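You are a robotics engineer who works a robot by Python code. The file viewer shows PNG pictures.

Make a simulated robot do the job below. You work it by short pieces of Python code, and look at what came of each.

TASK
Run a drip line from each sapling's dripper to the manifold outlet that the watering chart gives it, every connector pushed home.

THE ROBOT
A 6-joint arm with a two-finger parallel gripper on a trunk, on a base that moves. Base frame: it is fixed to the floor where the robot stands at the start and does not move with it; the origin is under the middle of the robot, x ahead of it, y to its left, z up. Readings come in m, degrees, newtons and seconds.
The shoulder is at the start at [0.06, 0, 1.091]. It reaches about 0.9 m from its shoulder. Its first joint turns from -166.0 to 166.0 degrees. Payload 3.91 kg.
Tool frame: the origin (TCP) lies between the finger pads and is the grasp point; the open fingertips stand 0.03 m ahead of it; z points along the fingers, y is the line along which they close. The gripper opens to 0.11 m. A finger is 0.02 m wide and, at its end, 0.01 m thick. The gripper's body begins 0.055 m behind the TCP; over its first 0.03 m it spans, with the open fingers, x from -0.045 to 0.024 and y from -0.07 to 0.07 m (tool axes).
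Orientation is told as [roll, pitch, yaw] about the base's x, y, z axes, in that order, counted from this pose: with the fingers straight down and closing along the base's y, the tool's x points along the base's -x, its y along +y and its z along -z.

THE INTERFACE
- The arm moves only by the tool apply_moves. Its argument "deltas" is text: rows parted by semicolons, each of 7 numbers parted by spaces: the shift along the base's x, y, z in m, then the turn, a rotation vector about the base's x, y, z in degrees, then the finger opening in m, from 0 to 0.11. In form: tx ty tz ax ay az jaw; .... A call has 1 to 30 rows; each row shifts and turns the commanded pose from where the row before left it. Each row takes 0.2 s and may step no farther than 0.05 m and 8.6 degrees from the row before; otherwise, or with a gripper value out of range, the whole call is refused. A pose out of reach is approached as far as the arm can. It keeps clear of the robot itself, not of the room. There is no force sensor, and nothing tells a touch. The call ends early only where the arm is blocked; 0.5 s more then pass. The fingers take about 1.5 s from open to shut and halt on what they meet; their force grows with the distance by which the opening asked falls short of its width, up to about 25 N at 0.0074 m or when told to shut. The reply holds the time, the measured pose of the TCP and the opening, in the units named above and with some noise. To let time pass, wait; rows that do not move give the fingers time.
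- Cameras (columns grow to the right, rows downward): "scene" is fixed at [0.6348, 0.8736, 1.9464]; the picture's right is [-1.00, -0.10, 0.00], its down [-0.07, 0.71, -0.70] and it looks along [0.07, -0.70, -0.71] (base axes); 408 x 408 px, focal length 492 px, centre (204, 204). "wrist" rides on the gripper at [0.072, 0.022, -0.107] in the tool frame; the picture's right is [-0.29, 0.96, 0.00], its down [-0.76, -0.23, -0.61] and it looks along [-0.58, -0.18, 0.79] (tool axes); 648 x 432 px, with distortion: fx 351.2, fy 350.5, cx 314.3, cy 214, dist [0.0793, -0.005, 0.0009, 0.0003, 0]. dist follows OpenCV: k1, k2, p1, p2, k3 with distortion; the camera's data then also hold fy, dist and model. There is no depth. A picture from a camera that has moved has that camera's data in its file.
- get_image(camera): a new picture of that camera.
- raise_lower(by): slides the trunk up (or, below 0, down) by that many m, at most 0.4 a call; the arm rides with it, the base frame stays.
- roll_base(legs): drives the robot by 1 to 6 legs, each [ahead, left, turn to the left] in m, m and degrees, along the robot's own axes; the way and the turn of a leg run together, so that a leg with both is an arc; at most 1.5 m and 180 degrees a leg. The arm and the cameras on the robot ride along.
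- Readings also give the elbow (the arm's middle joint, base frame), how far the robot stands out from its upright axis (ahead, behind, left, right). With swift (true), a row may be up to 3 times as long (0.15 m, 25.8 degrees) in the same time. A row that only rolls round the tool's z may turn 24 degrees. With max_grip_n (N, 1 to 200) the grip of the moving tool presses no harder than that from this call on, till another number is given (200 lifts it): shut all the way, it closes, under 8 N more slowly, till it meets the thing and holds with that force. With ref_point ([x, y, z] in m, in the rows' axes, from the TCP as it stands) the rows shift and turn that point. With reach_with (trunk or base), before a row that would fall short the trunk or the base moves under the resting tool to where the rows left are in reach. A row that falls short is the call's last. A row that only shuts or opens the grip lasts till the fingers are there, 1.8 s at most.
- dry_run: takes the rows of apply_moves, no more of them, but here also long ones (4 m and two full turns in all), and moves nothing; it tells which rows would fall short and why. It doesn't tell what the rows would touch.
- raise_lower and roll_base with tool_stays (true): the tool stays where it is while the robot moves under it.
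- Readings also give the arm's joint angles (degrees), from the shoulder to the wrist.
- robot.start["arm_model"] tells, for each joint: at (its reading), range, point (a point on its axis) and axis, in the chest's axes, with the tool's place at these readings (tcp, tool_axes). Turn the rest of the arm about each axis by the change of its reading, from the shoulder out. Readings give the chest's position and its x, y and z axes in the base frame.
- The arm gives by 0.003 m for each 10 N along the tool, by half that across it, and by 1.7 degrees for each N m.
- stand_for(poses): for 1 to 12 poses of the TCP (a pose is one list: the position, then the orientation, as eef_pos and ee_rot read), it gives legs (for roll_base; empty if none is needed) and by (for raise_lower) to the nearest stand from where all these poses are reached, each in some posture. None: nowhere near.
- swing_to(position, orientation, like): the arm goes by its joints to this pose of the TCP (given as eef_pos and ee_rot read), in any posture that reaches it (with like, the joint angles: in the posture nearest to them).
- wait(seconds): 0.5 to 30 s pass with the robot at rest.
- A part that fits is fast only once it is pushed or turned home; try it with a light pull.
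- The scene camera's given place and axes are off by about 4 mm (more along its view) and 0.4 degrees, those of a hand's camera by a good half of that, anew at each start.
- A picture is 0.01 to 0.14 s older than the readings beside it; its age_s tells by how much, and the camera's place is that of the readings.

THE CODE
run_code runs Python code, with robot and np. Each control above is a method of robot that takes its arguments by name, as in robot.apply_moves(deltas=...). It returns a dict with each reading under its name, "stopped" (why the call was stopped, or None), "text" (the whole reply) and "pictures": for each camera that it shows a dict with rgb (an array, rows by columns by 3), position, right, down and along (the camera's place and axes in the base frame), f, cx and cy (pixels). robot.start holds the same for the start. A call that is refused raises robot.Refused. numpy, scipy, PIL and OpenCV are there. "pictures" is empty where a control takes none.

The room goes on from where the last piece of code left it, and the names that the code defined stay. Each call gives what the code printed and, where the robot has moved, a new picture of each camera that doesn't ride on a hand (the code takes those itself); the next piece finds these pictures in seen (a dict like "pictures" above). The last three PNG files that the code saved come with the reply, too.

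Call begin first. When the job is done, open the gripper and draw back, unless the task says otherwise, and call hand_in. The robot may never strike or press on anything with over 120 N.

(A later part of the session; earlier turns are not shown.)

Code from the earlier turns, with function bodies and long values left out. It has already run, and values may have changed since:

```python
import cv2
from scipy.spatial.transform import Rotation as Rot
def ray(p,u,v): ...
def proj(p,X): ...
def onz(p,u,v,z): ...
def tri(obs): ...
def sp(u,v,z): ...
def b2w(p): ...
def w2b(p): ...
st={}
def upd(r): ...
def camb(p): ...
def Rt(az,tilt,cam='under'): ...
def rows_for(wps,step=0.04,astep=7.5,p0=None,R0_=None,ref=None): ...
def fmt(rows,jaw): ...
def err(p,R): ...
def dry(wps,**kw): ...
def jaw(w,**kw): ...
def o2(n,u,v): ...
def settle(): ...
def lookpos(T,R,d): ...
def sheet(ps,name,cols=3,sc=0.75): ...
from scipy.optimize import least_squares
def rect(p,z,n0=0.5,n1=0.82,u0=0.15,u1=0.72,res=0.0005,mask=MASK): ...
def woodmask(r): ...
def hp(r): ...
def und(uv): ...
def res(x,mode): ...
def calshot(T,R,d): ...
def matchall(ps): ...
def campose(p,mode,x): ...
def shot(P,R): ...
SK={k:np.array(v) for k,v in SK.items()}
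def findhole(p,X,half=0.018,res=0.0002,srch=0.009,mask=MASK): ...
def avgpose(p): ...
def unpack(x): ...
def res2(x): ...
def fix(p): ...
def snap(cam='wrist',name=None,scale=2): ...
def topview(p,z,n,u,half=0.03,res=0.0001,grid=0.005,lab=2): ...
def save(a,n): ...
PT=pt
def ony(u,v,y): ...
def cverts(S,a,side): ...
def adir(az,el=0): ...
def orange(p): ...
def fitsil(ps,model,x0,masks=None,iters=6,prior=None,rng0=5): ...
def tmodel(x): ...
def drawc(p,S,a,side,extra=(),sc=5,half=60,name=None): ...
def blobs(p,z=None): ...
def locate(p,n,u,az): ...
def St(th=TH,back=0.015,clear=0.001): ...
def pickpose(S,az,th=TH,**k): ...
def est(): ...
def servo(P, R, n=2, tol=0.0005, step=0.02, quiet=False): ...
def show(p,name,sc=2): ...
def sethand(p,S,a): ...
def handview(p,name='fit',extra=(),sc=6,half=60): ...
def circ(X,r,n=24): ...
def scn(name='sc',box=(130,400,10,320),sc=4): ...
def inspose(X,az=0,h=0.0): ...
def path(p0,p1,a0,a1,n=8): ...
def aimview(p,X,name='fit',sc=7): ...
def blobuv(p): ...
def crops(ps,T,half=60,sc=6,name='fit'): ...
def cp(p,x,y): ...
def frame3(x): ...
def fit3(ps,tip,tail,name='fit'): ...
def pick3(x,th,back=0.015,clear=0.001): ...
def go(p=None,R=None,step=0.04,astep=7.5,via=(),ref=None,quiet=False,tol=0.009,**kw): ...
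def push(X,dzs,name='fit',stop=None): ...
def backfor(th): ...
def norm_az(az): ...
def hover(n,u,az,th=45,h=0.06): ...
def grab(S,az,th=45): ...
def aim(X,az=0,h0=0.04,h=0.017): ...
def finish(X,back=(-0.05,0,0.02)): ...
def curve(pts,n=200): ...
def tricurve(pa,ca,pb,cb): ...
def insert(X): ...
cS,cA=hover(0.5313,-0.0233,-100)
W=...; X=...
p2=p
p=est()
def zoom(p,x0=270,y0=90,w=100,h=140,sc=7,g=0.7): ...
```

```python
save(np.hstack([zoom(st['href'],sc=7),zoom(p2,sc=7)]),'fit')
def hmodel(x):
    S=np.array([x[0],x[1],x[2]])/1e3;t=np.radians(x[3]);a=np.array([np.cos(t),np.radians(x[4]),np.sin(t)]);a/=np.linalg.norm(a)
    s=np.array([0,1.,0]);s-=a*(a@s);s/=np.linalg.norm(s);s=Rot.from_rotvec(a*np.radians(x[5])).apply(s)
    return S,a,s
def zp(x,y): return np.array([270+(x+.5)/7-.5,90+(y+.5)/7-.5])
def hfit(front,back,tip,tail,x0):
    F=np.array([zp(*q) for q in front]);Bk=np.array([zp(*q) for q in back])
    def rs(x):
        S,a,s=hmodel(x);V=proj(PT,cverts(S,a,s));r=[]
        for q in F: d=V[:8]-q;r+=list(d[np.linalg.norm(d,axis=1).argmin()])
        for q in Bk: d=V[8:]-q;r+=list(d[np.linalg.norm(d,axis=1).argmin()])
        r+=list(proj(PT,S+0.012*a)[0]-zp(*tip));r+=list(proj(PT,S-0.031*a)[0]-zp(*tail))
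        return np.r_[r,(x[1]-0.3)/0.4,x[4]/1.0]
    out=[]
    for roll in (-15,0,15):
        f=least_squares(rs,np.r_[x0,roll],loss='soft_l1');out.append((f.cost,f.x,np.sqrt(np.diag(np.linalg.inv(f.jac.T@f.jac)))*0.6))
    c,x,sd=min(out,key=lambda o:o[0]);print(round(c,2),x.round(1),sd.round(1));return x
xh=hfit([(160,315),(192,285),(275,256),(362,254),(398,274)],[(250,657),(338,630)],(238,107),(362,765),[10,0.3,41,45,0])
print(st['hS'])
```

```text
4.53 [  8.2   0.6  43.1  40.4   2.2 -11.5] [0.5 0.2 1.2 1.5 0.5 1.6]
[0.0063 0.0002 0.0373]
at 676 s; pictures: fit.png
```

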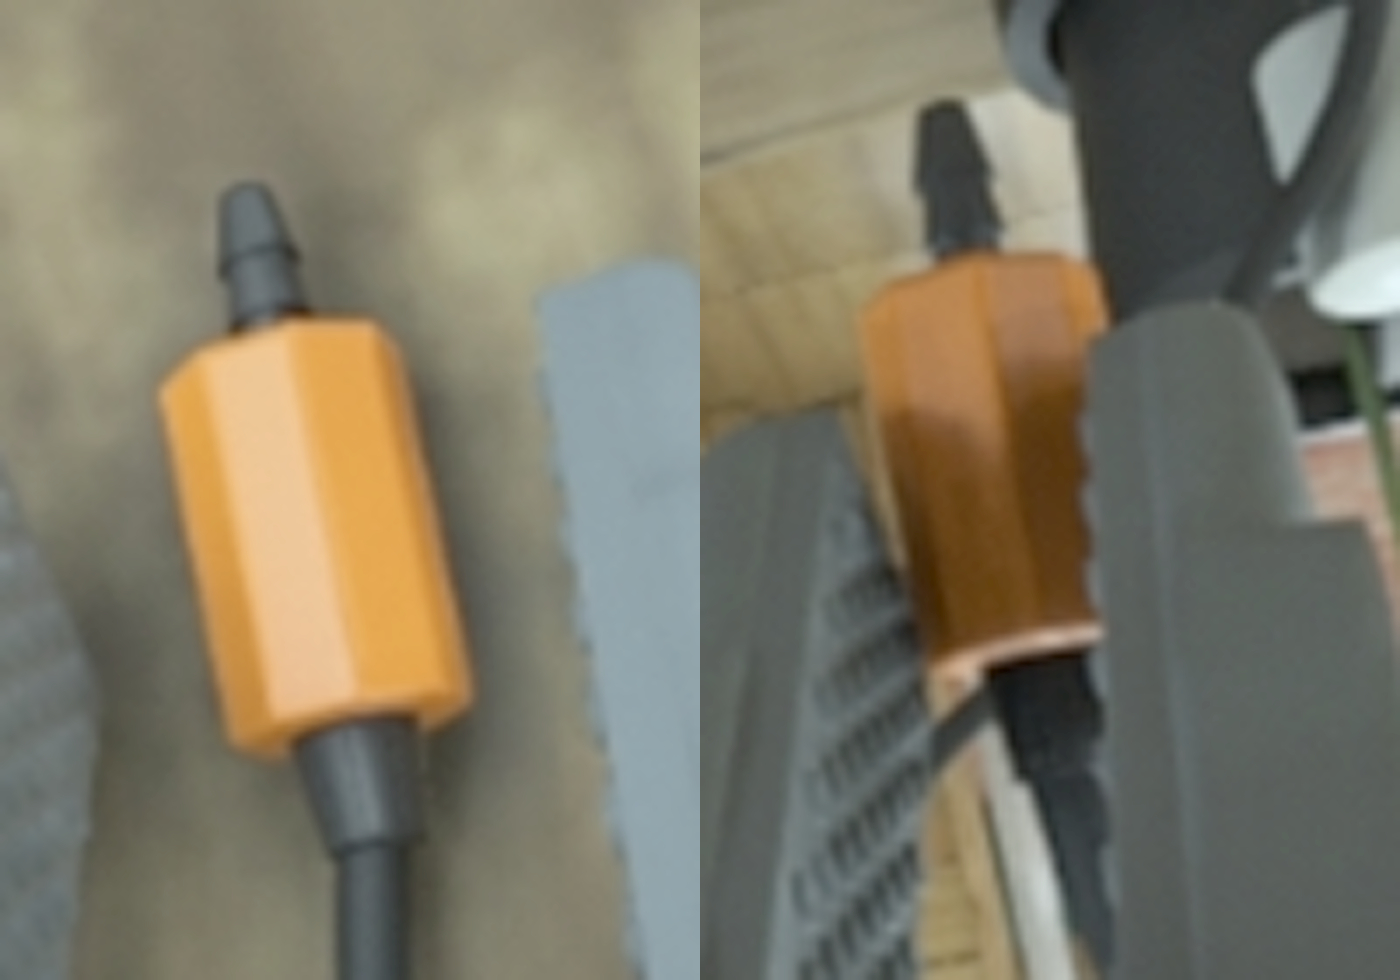

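```python
print({k:(v if not isinstance(v,dict) else 'dict') for k,v in st.items()})
print(xh)
p=est()
show(p,'w.png')
zoom(p)
```

```text
{'p': array([0.7721, 0.1597, 1.0406]), 'R': array([[-0.7024, -0.0689,  0.7085],
       [-0.038 ,  0.9975,  0.0593],
       [-0.7108,  0.0147, -0.7032]]), 'w': 0.0145, 'q': [19.9, 26.5, 0.0, 66.1, 24.0, 47.4, -33.8], 't': 675.6, 'r': 'dict', 'jaw': 0.0, 'cp': array([0.7743, 0.1616, 1.0387]), 'cR': array([[-0.7013, -0.0872,  0.7076],
       [-0.0614,  0.9962,  0.0619],
       [-0.7103,  0.    , -0.7039]]), 'off': (array([ 0.0013,  0.0013, -0.0028]), array([[ 1.0052,  0.0212,  0.0053],
       [-0.0124,  1.0068, -0.0009],
       [-0.0091, -0.0052,  1.0007]])), 'hS': array([0.0063, 0.0002, 0.0373]), 'ha': array([0.7103, 0.    , 0.7039]), 'href': 'dict'}
[  8.1837   0.5665  43.0846  40.367    2.1962 -11.5199]
at 676 s; pictures: scene, w.png.png
```

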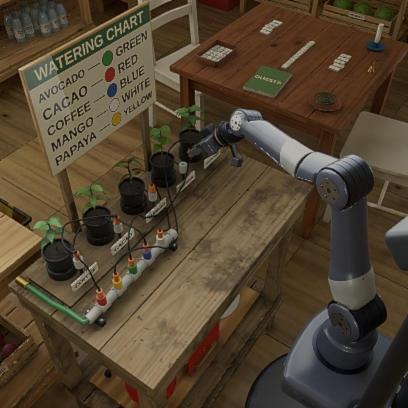

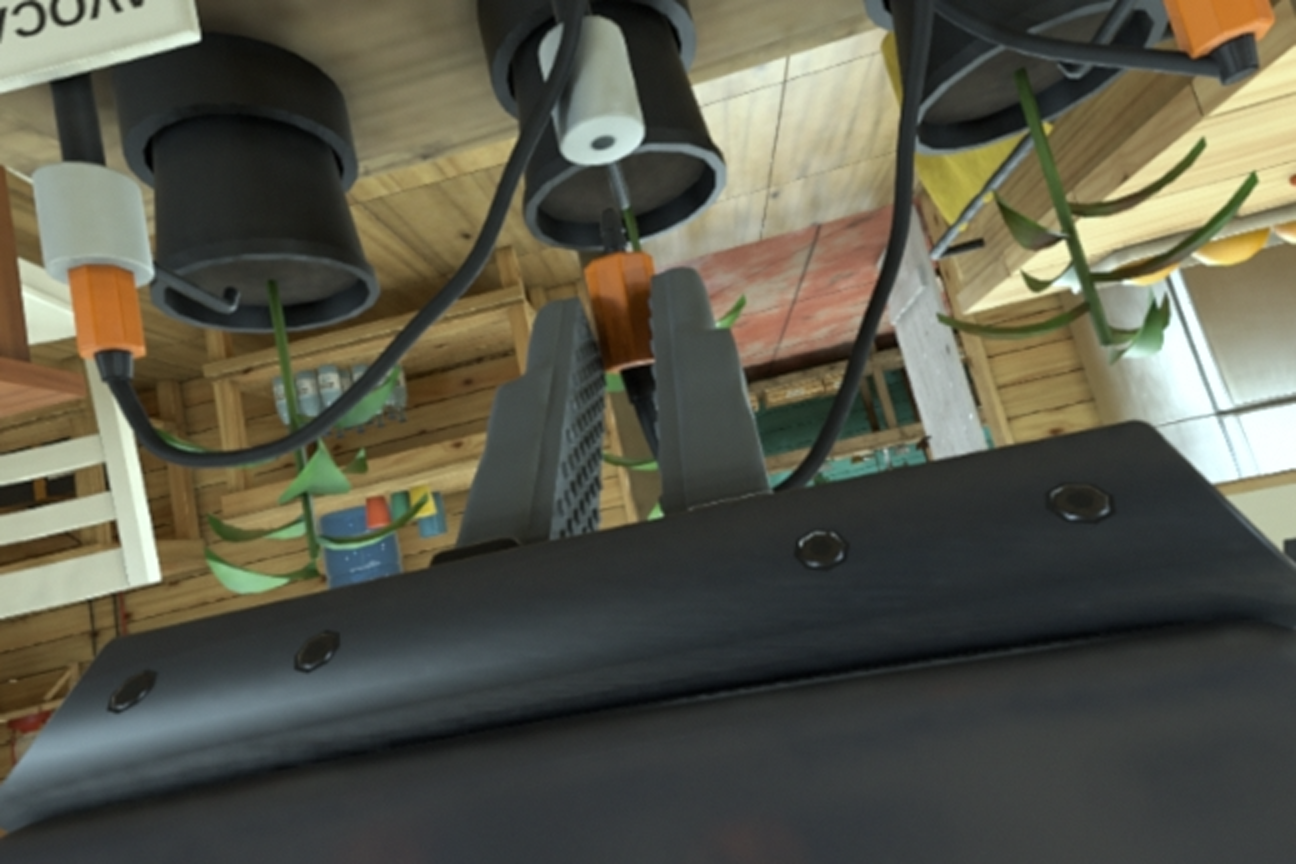

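```python
xr=hfit([(160,388),(197,345),(285,318),(375,318),(400,348)],[(268,728),(355,698),(443,685)],(243,190),(373,845),[6.3,0.2,37.3,44.7,0])
print(xr-np.r_[6.3,0.2,37.3,44.7,0,0])
S,a,s=hmodel(xh)
def ov(p,x):
    im=zoom(p).copy();S,a,s=hmodel(x);V=proj(PT,cverts(S,a,s))
    f=lambda q:(int(round((q[0]-270+0.5)*7-0.5)),int(round((q[1]-90+0.5)*7-0.5)))
    for q in V: cv2.circle(im,f(q),3,(0,255,255),-1)
    cv2.circle(im,f(proj(PT,S+0.012*a)[0]),4,(255,0,255),-1)
    cv2.circle(im,f(proj(PT,S-0.031*a)[0]),4,(255,0,255),-1)
    return im
save(np.hstack([ov(st['href'],xr),ov(p,xh)]),'cmp')
```

```text
3.14 [ 6.2  0.3 36.5 45.5  0.7 37.6] [0.5 0.2 1.2 1.2 0.4 1.4]
[-0.0618  0.1497 -0.8234  0.8104  0.7418 37.5655]
at 676 s; pictures: cmp.png
```

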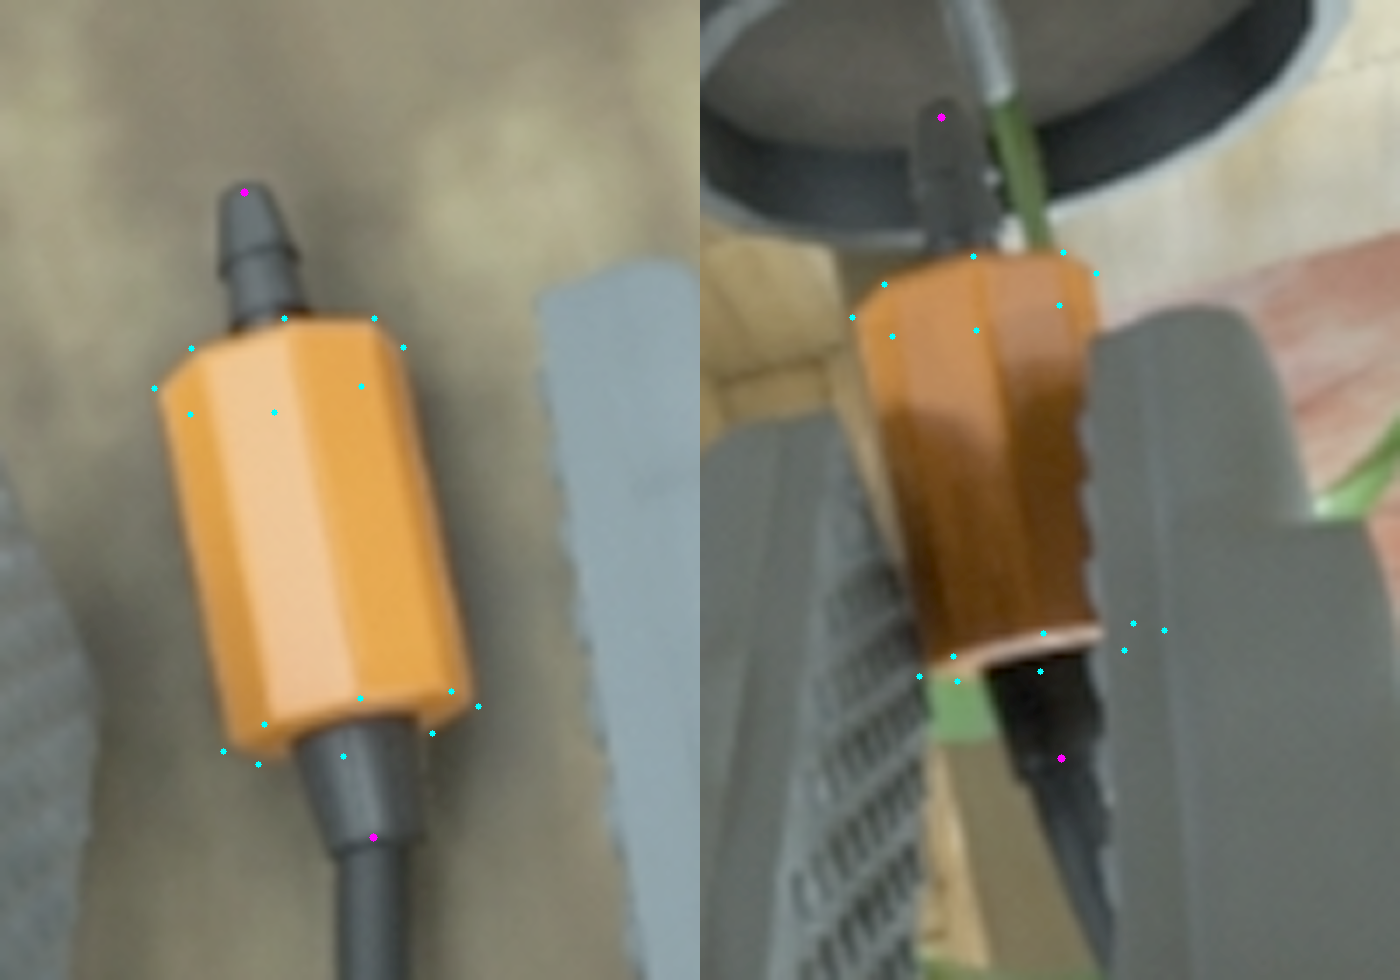

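```python
th=np.radians(40.0)
st['hS']=np.array([0.0082,0.0004,0.0435]);st['ha']=np.array([np.cos(th),0,np.sin(th)])
p=aim(X,5,h0=0.035,h=0.018)
```

```text
at [0.7976 0.1592 1.0293] cmd-meas [ 0.8  1.7 -2.1] [-0.8 -0.4  0.8] w 0.0145 q [19.5, 29.3, 0.0, 66.2, 29.0, 41.1, -38.0]
servo 2 ep [0.7981 0.1584 1.0101] err mm [0.3 2.5 0.1] [-0.2 -0.1  0.1] w 0.0144 [19.5, 30.1, 0.0, 68.5, 31.2, 38.4, -41.8]
shoulder [-0.3 -2.5 17.9] [-0.0011  0.0026 -1.    ]
at 680 s; pictures: scene, fit.png, h.png, sc.png
```

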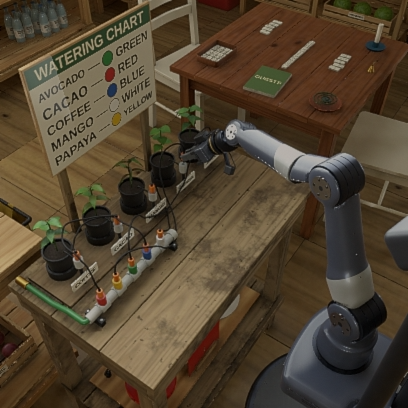

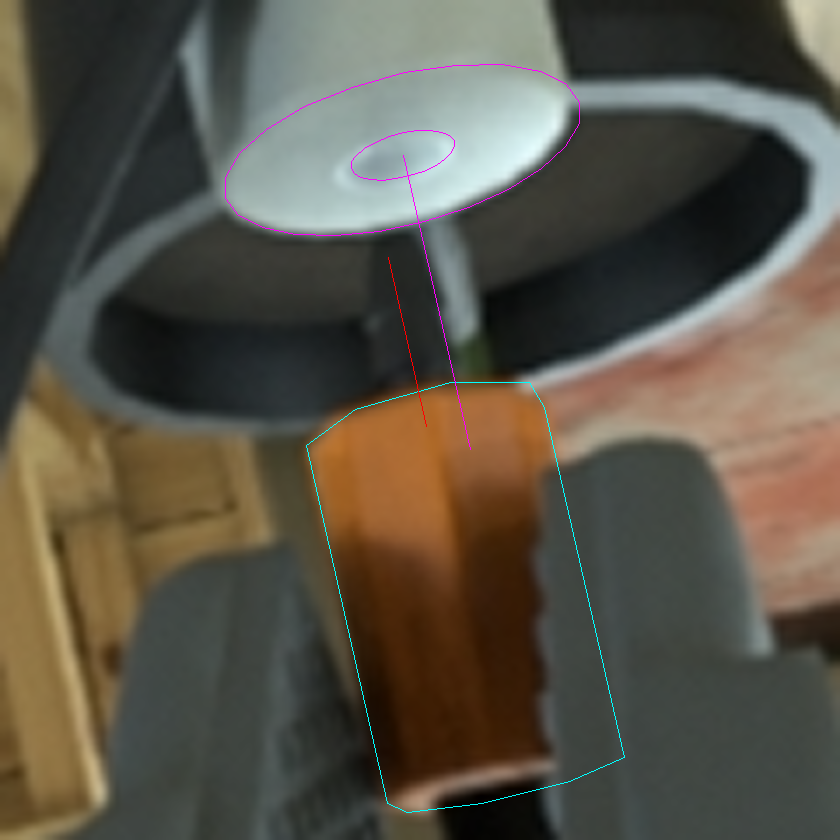

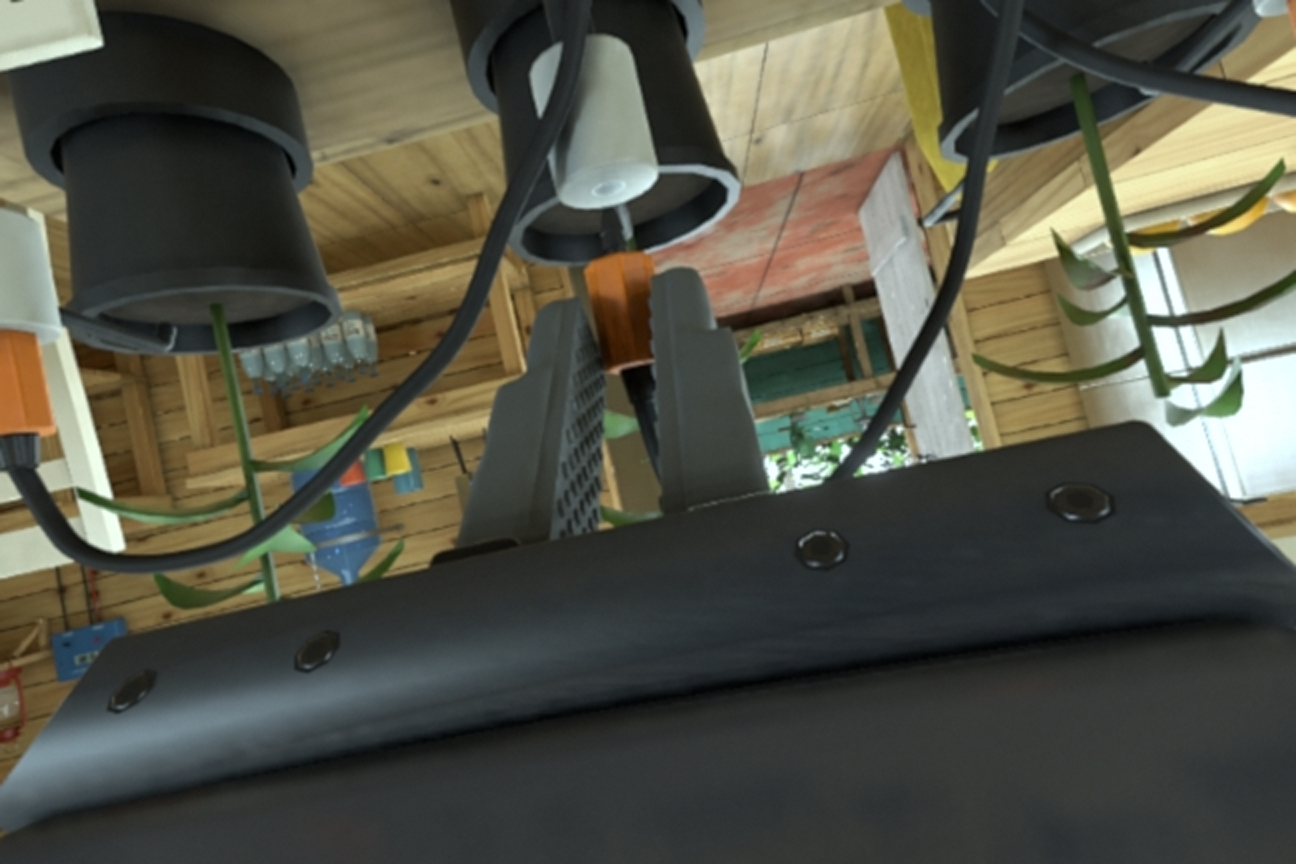

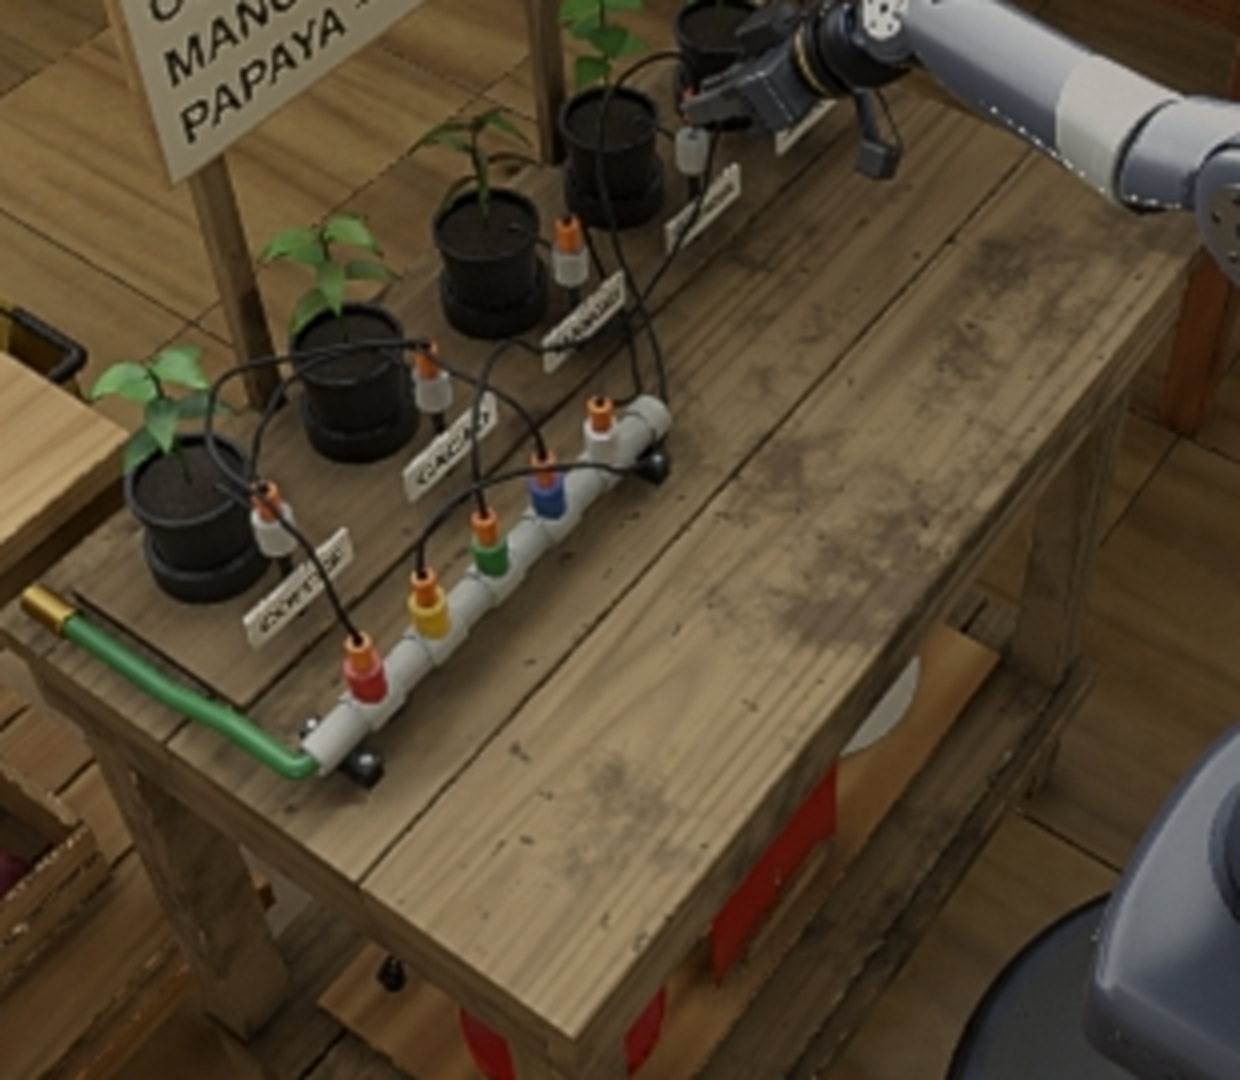

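```python
for i in range(2):
    p=est();print(((p['ep']+p['eR']@st['hS']-X)*1e3).round(1))
go(st['cp']+[0,0.0017,-0.004],step=0.003,quiet=True)
for i in range(2):
    p=est();print(((p['ep']+p['eR']@st['hS']-X)*1e3).round(1))
aimview(p,X)
```

```text
[-0.3 -2.4 17.9]
[-0.3 -2.4 17.9]
[ 0.8  0.6 14. ]
[ 0.8 -0.  14.3]
at 683 s; pictures: scene, fit.png
```

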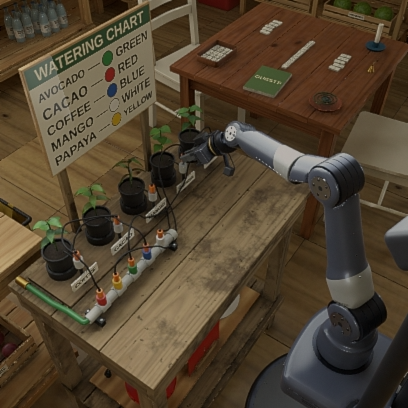

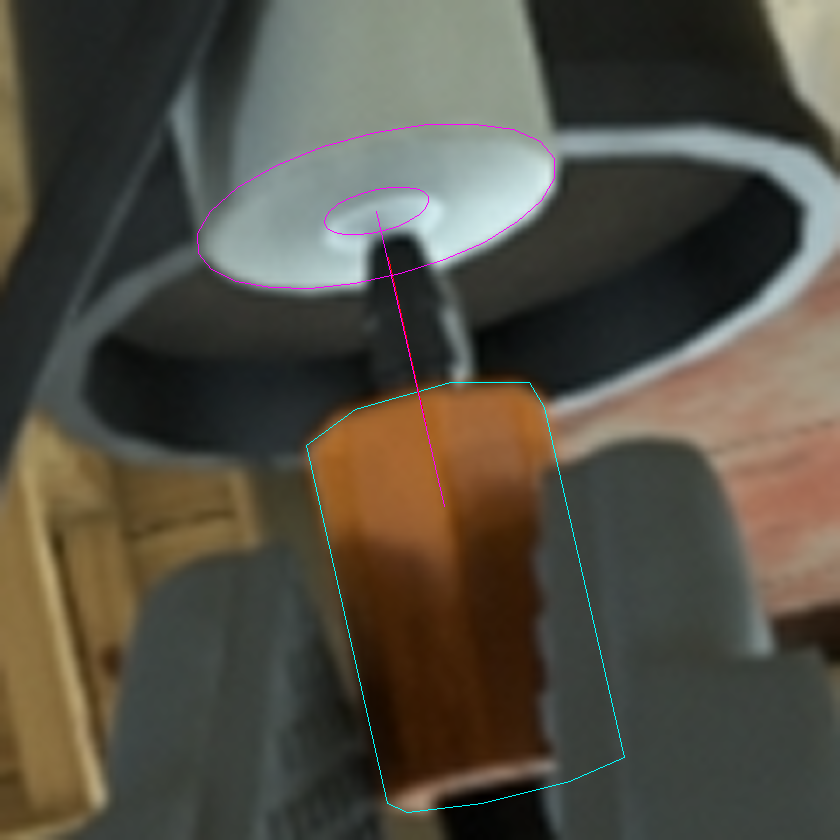

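```python
go(st['cp']+[-0.0005,0,-0.001],step=0.003,quiet=True)
p=push(X,[0.002,0.0025,0.0025],name='f0')
aimview(p,X)
```

```text
cmd h 10.9 shoulder [-1.4 -1.1 11.7] axis [-0.001  0.003 -1.   ] w 0.0144
cmd h 8.5 shoulder [-0.1 -0.7 11.7] axis [ 0.004  0.002 -1.   ] w 0.0144
cmd h 6.2 shoulder [-0.6 -0.7 11.2] axis [ 0.01   0.004 -1.   ] w 0.0144
at 687 s; pictures: scene, f0.png, fit.png
```

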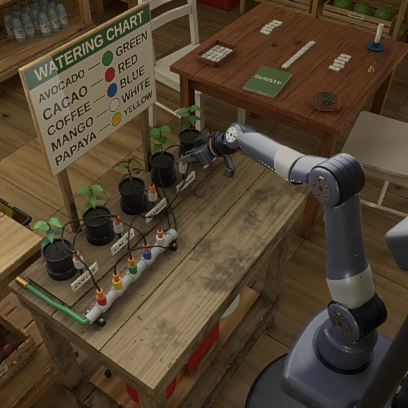

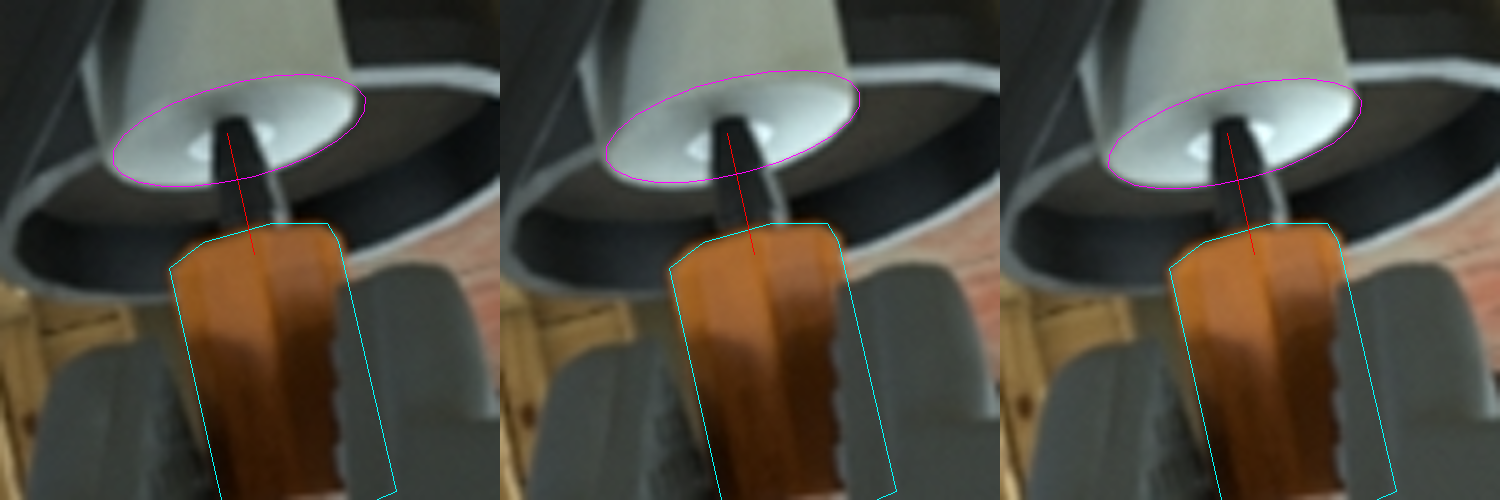

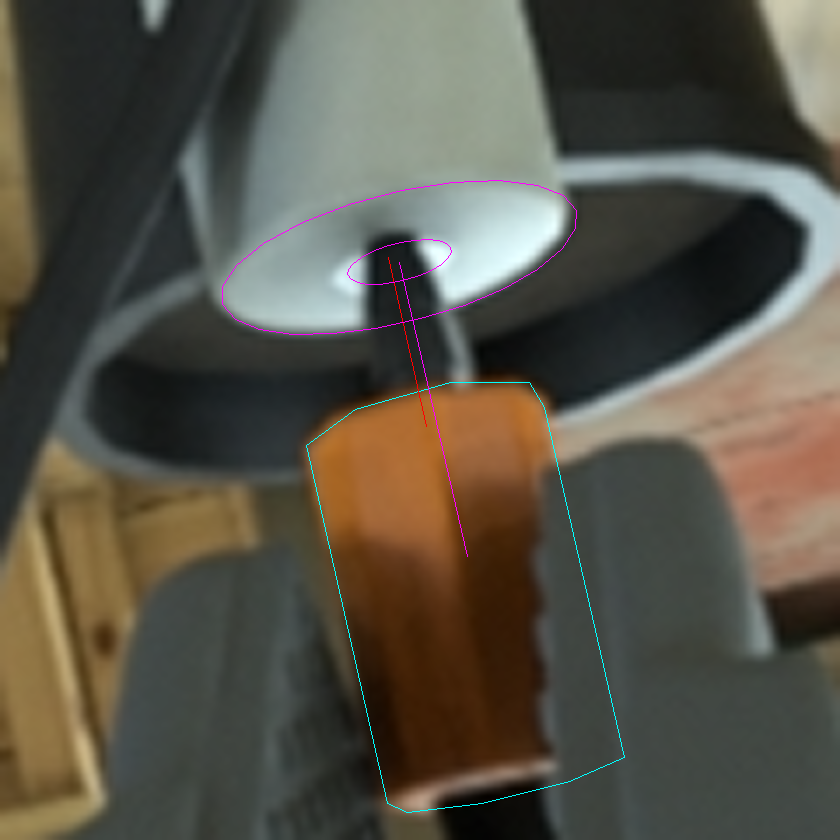

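```python
go(st['cp']+[0,0,0.008],step=0.003,quiet=True)
go(st['cp']+[0.0033,0.0005,0],step=0.003,quiet=True)
p=est();print(((p['ep']+p['eR']@st['hS']-X)*1e3).round(1))
p=push(X,[0.002,0.002,0.002],name='f0')
aimview(p,X)
```

```text
[ 3.8  0.8 14. ]
cmd h 11.9 shoulder [ 2.9  0.1 12.4] axis [-0.001  0.002 -1.   ] w 0.0144
cmd h 9.9 shoulder [ 3.8 -0.2 10. ] axis [-0.001  0.001 -1.   ] w 0.0144
cmd h 8.0 shoulder [3.1 0.2 8.7] axis [ 0.003  0.    -1.   ] w 0.0144
at 692 s; pictures: scene, f0.png, fit.png
```

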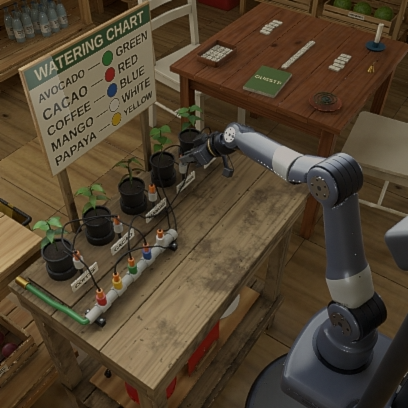

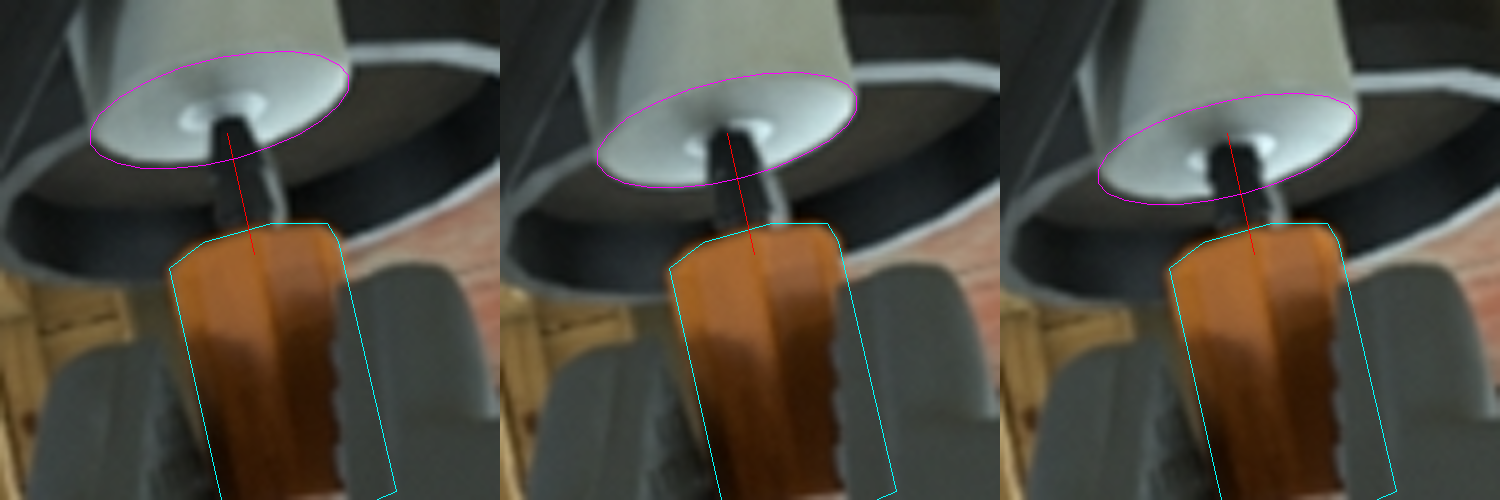

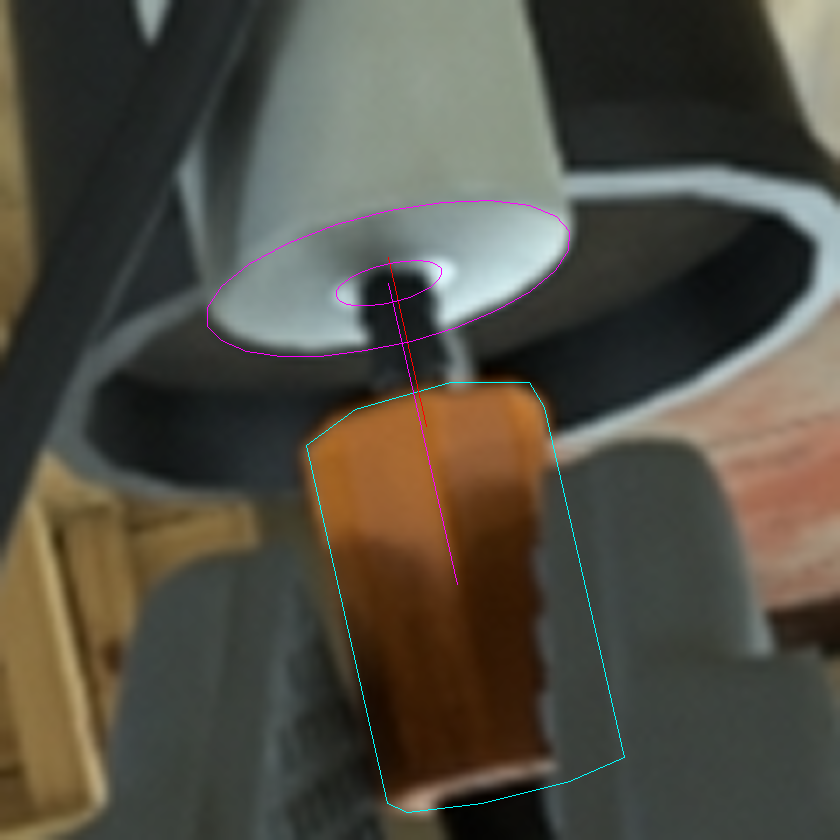

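```python
st['hS']=st['hS']+p['eR'].T@np.array([-0.0038,-0.0001,0.0009]);print(st['hS'])
go(st['cp']+[0.0005,0,0],step=0.003,quiet=True)
p=push(X,[0.002,0.002,0.002],name='f0')
aimview(p,X)
```

```text
[0.0099 0.0006 0.04  ]
cmd h 6.9 shoulder [-0.6 -0.6  8.7] axis [ 0.003 -0.    -1.   ] w 0.0144
cmd h 4.8 shoulder [-1.1  0.1  6.6] axis [-0.     0.002 -1.   ] w 0.0144
cmd h 3.0 shoulder [-1.2 -0.1  5.4] axis [ 0.007  0.003 -1.   ] w 0.0144
at 696 s; pictures: scene, f0.png, fit.png
```

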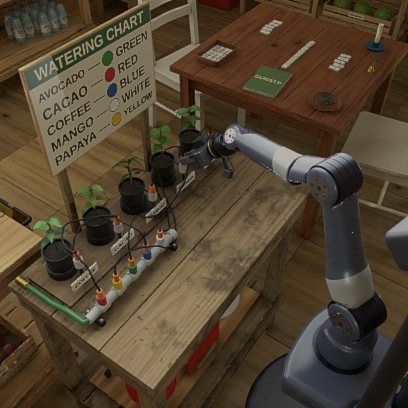

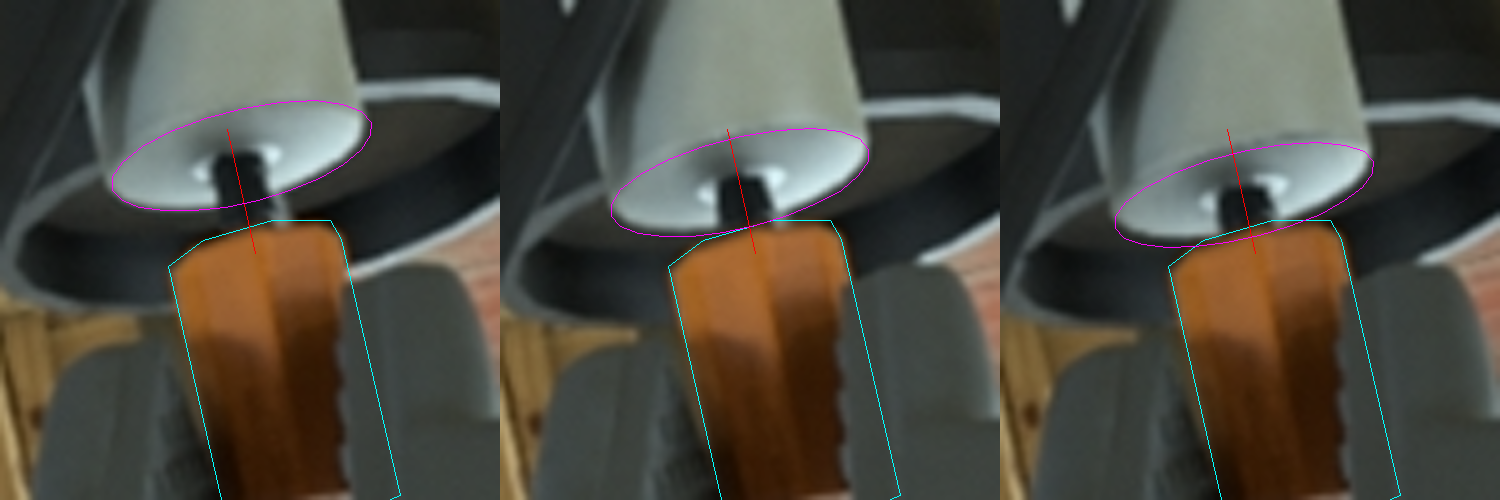

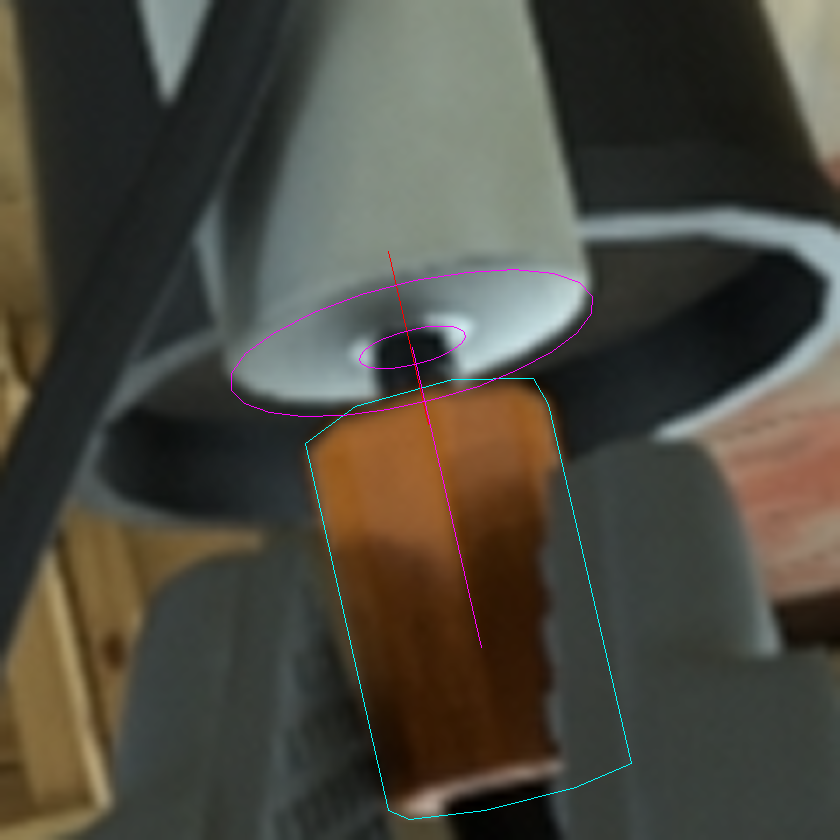

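```python
go(st['cp']+[0.0008,0,0],step=0.003,quiet=True)
p=push(X,[0.002,0.002,0.002,0.0015,0.0015],name='f0',stop=-3)
aimview(p,X)
```

```text
cmd h 1.0 shoulder [-0.2 -0.2  4.6] axis [ 0.007  0.003 -1.   ] w 0.0144
cmd h -0.9 shoulder [ 0.1 -0.9  4.9] axis [ 0.012  0.002 -1.   ] w 0.0144
cmd h -2.8 shoulder [0.  0.1 4. ] axis [ 0.015  0.002 -1.   ] w 0.0144
cmd h -4.4 shoulder [0.  0.1 0.8] axis [ 0.01   0.003 -1.   ] w 0.0144
cmd h -5.9 shoulder [-0.4 -0.   0.5] axis [ 0.011  0.002 -1.   ] w 0.0144
at 701 s; pictures: scene, f0.png, fit.png
```

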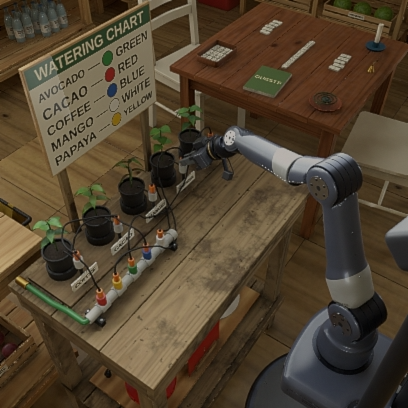

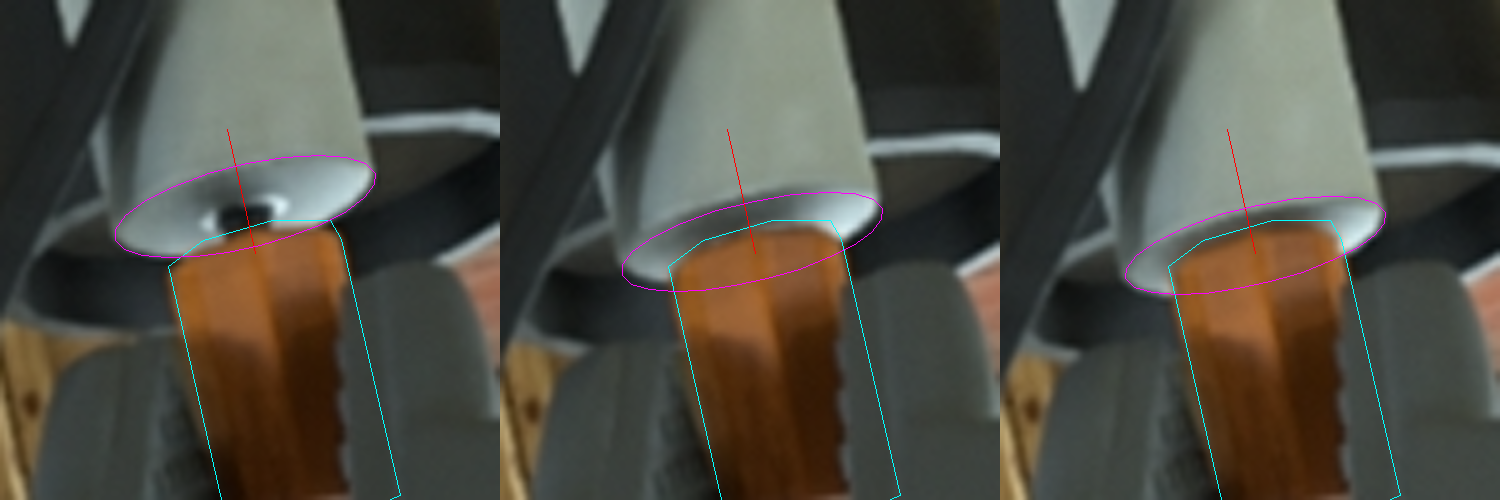

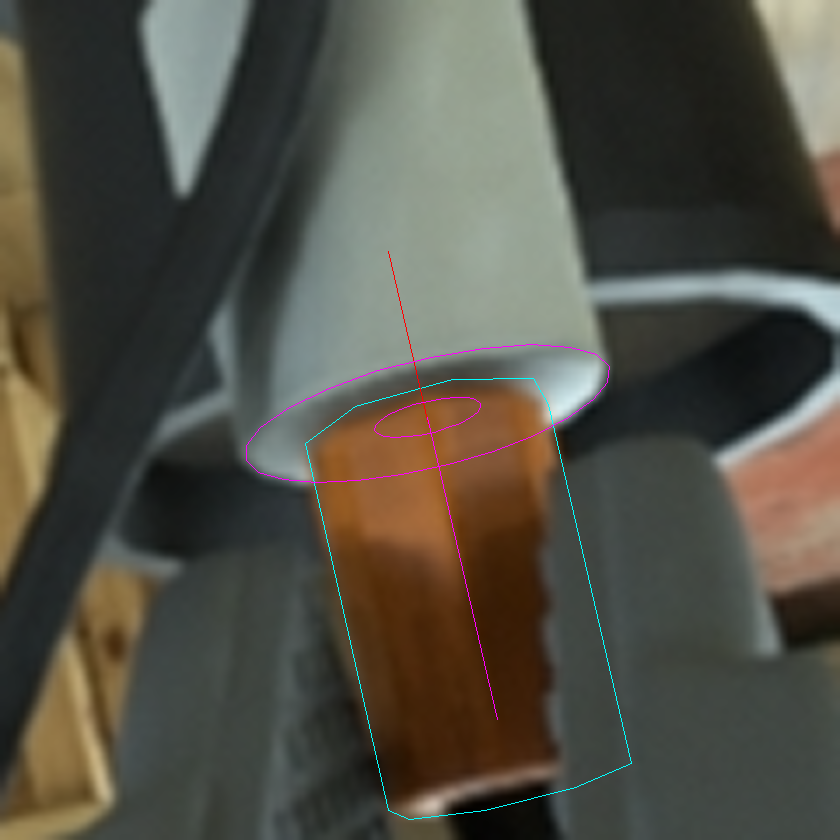

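```python
p=push(X,[0.0012,0.0012],name='f0',stop=-3)
ch=(st['cp']-st['off'][0]+st['cR']@st['off'][1].T@st['hS']-X)[2]
p=push(X,[ch-0.0015,0.003],name='fit')
```

```text
cmd h -7.1 shoulder [-0.3  0.3 -0.4] axis [ 0.013  0.002 -1.   ] w 0.0144
cmd h -8.1 shoulder [-0.2  0.7 -0. ] axis [ 0.02   0.001 -1.   ] w 0.0144
cmd h 1.3 shoulder [-0.1  0.4  0.6] axis [-0.009  0.002 -1.   ] w 0.0144
cmd h -1.6 shoulder [0.3 1.1 0.3] axis [-0.003  0.003 -1.   ] w 0.0144
at 705 s; pictures: scene, f0.png, fit.png
```

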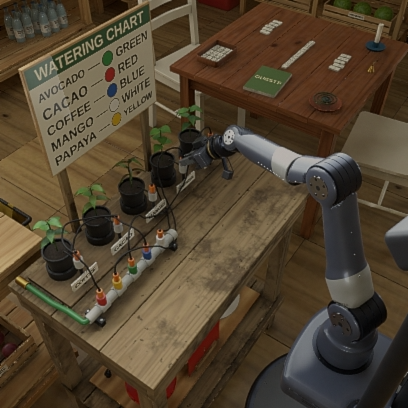

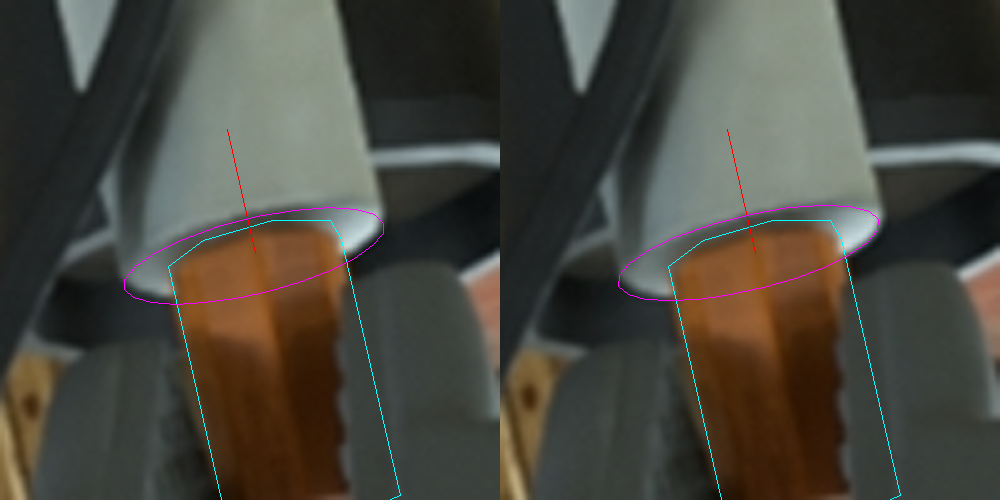

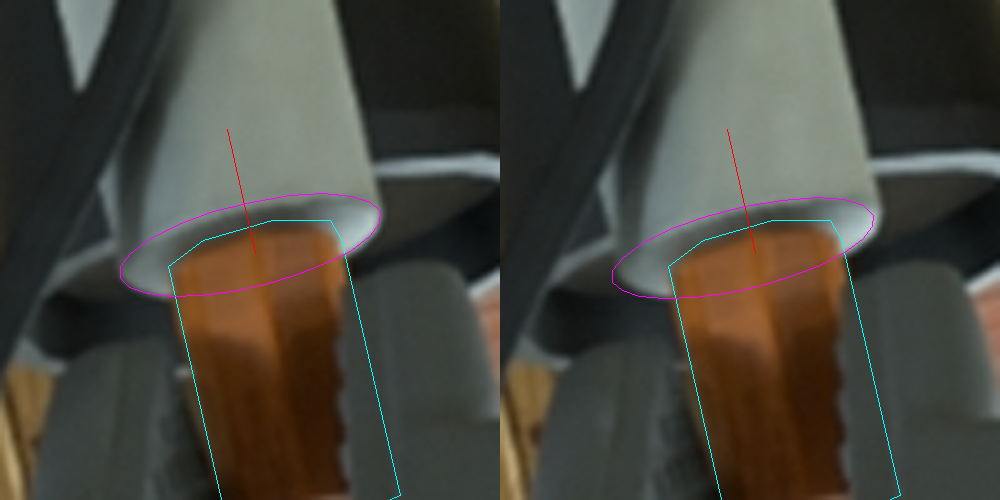

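```python
jaw(0.035)
go(st['cp']+[-0.035,-0.003,0.008],step=0.012,quiet=True);p=est();show(p,'h');scn()
```

```text
jaw 0.0354 None
at 708 s; pictures: scene, h.png, sc.png
```

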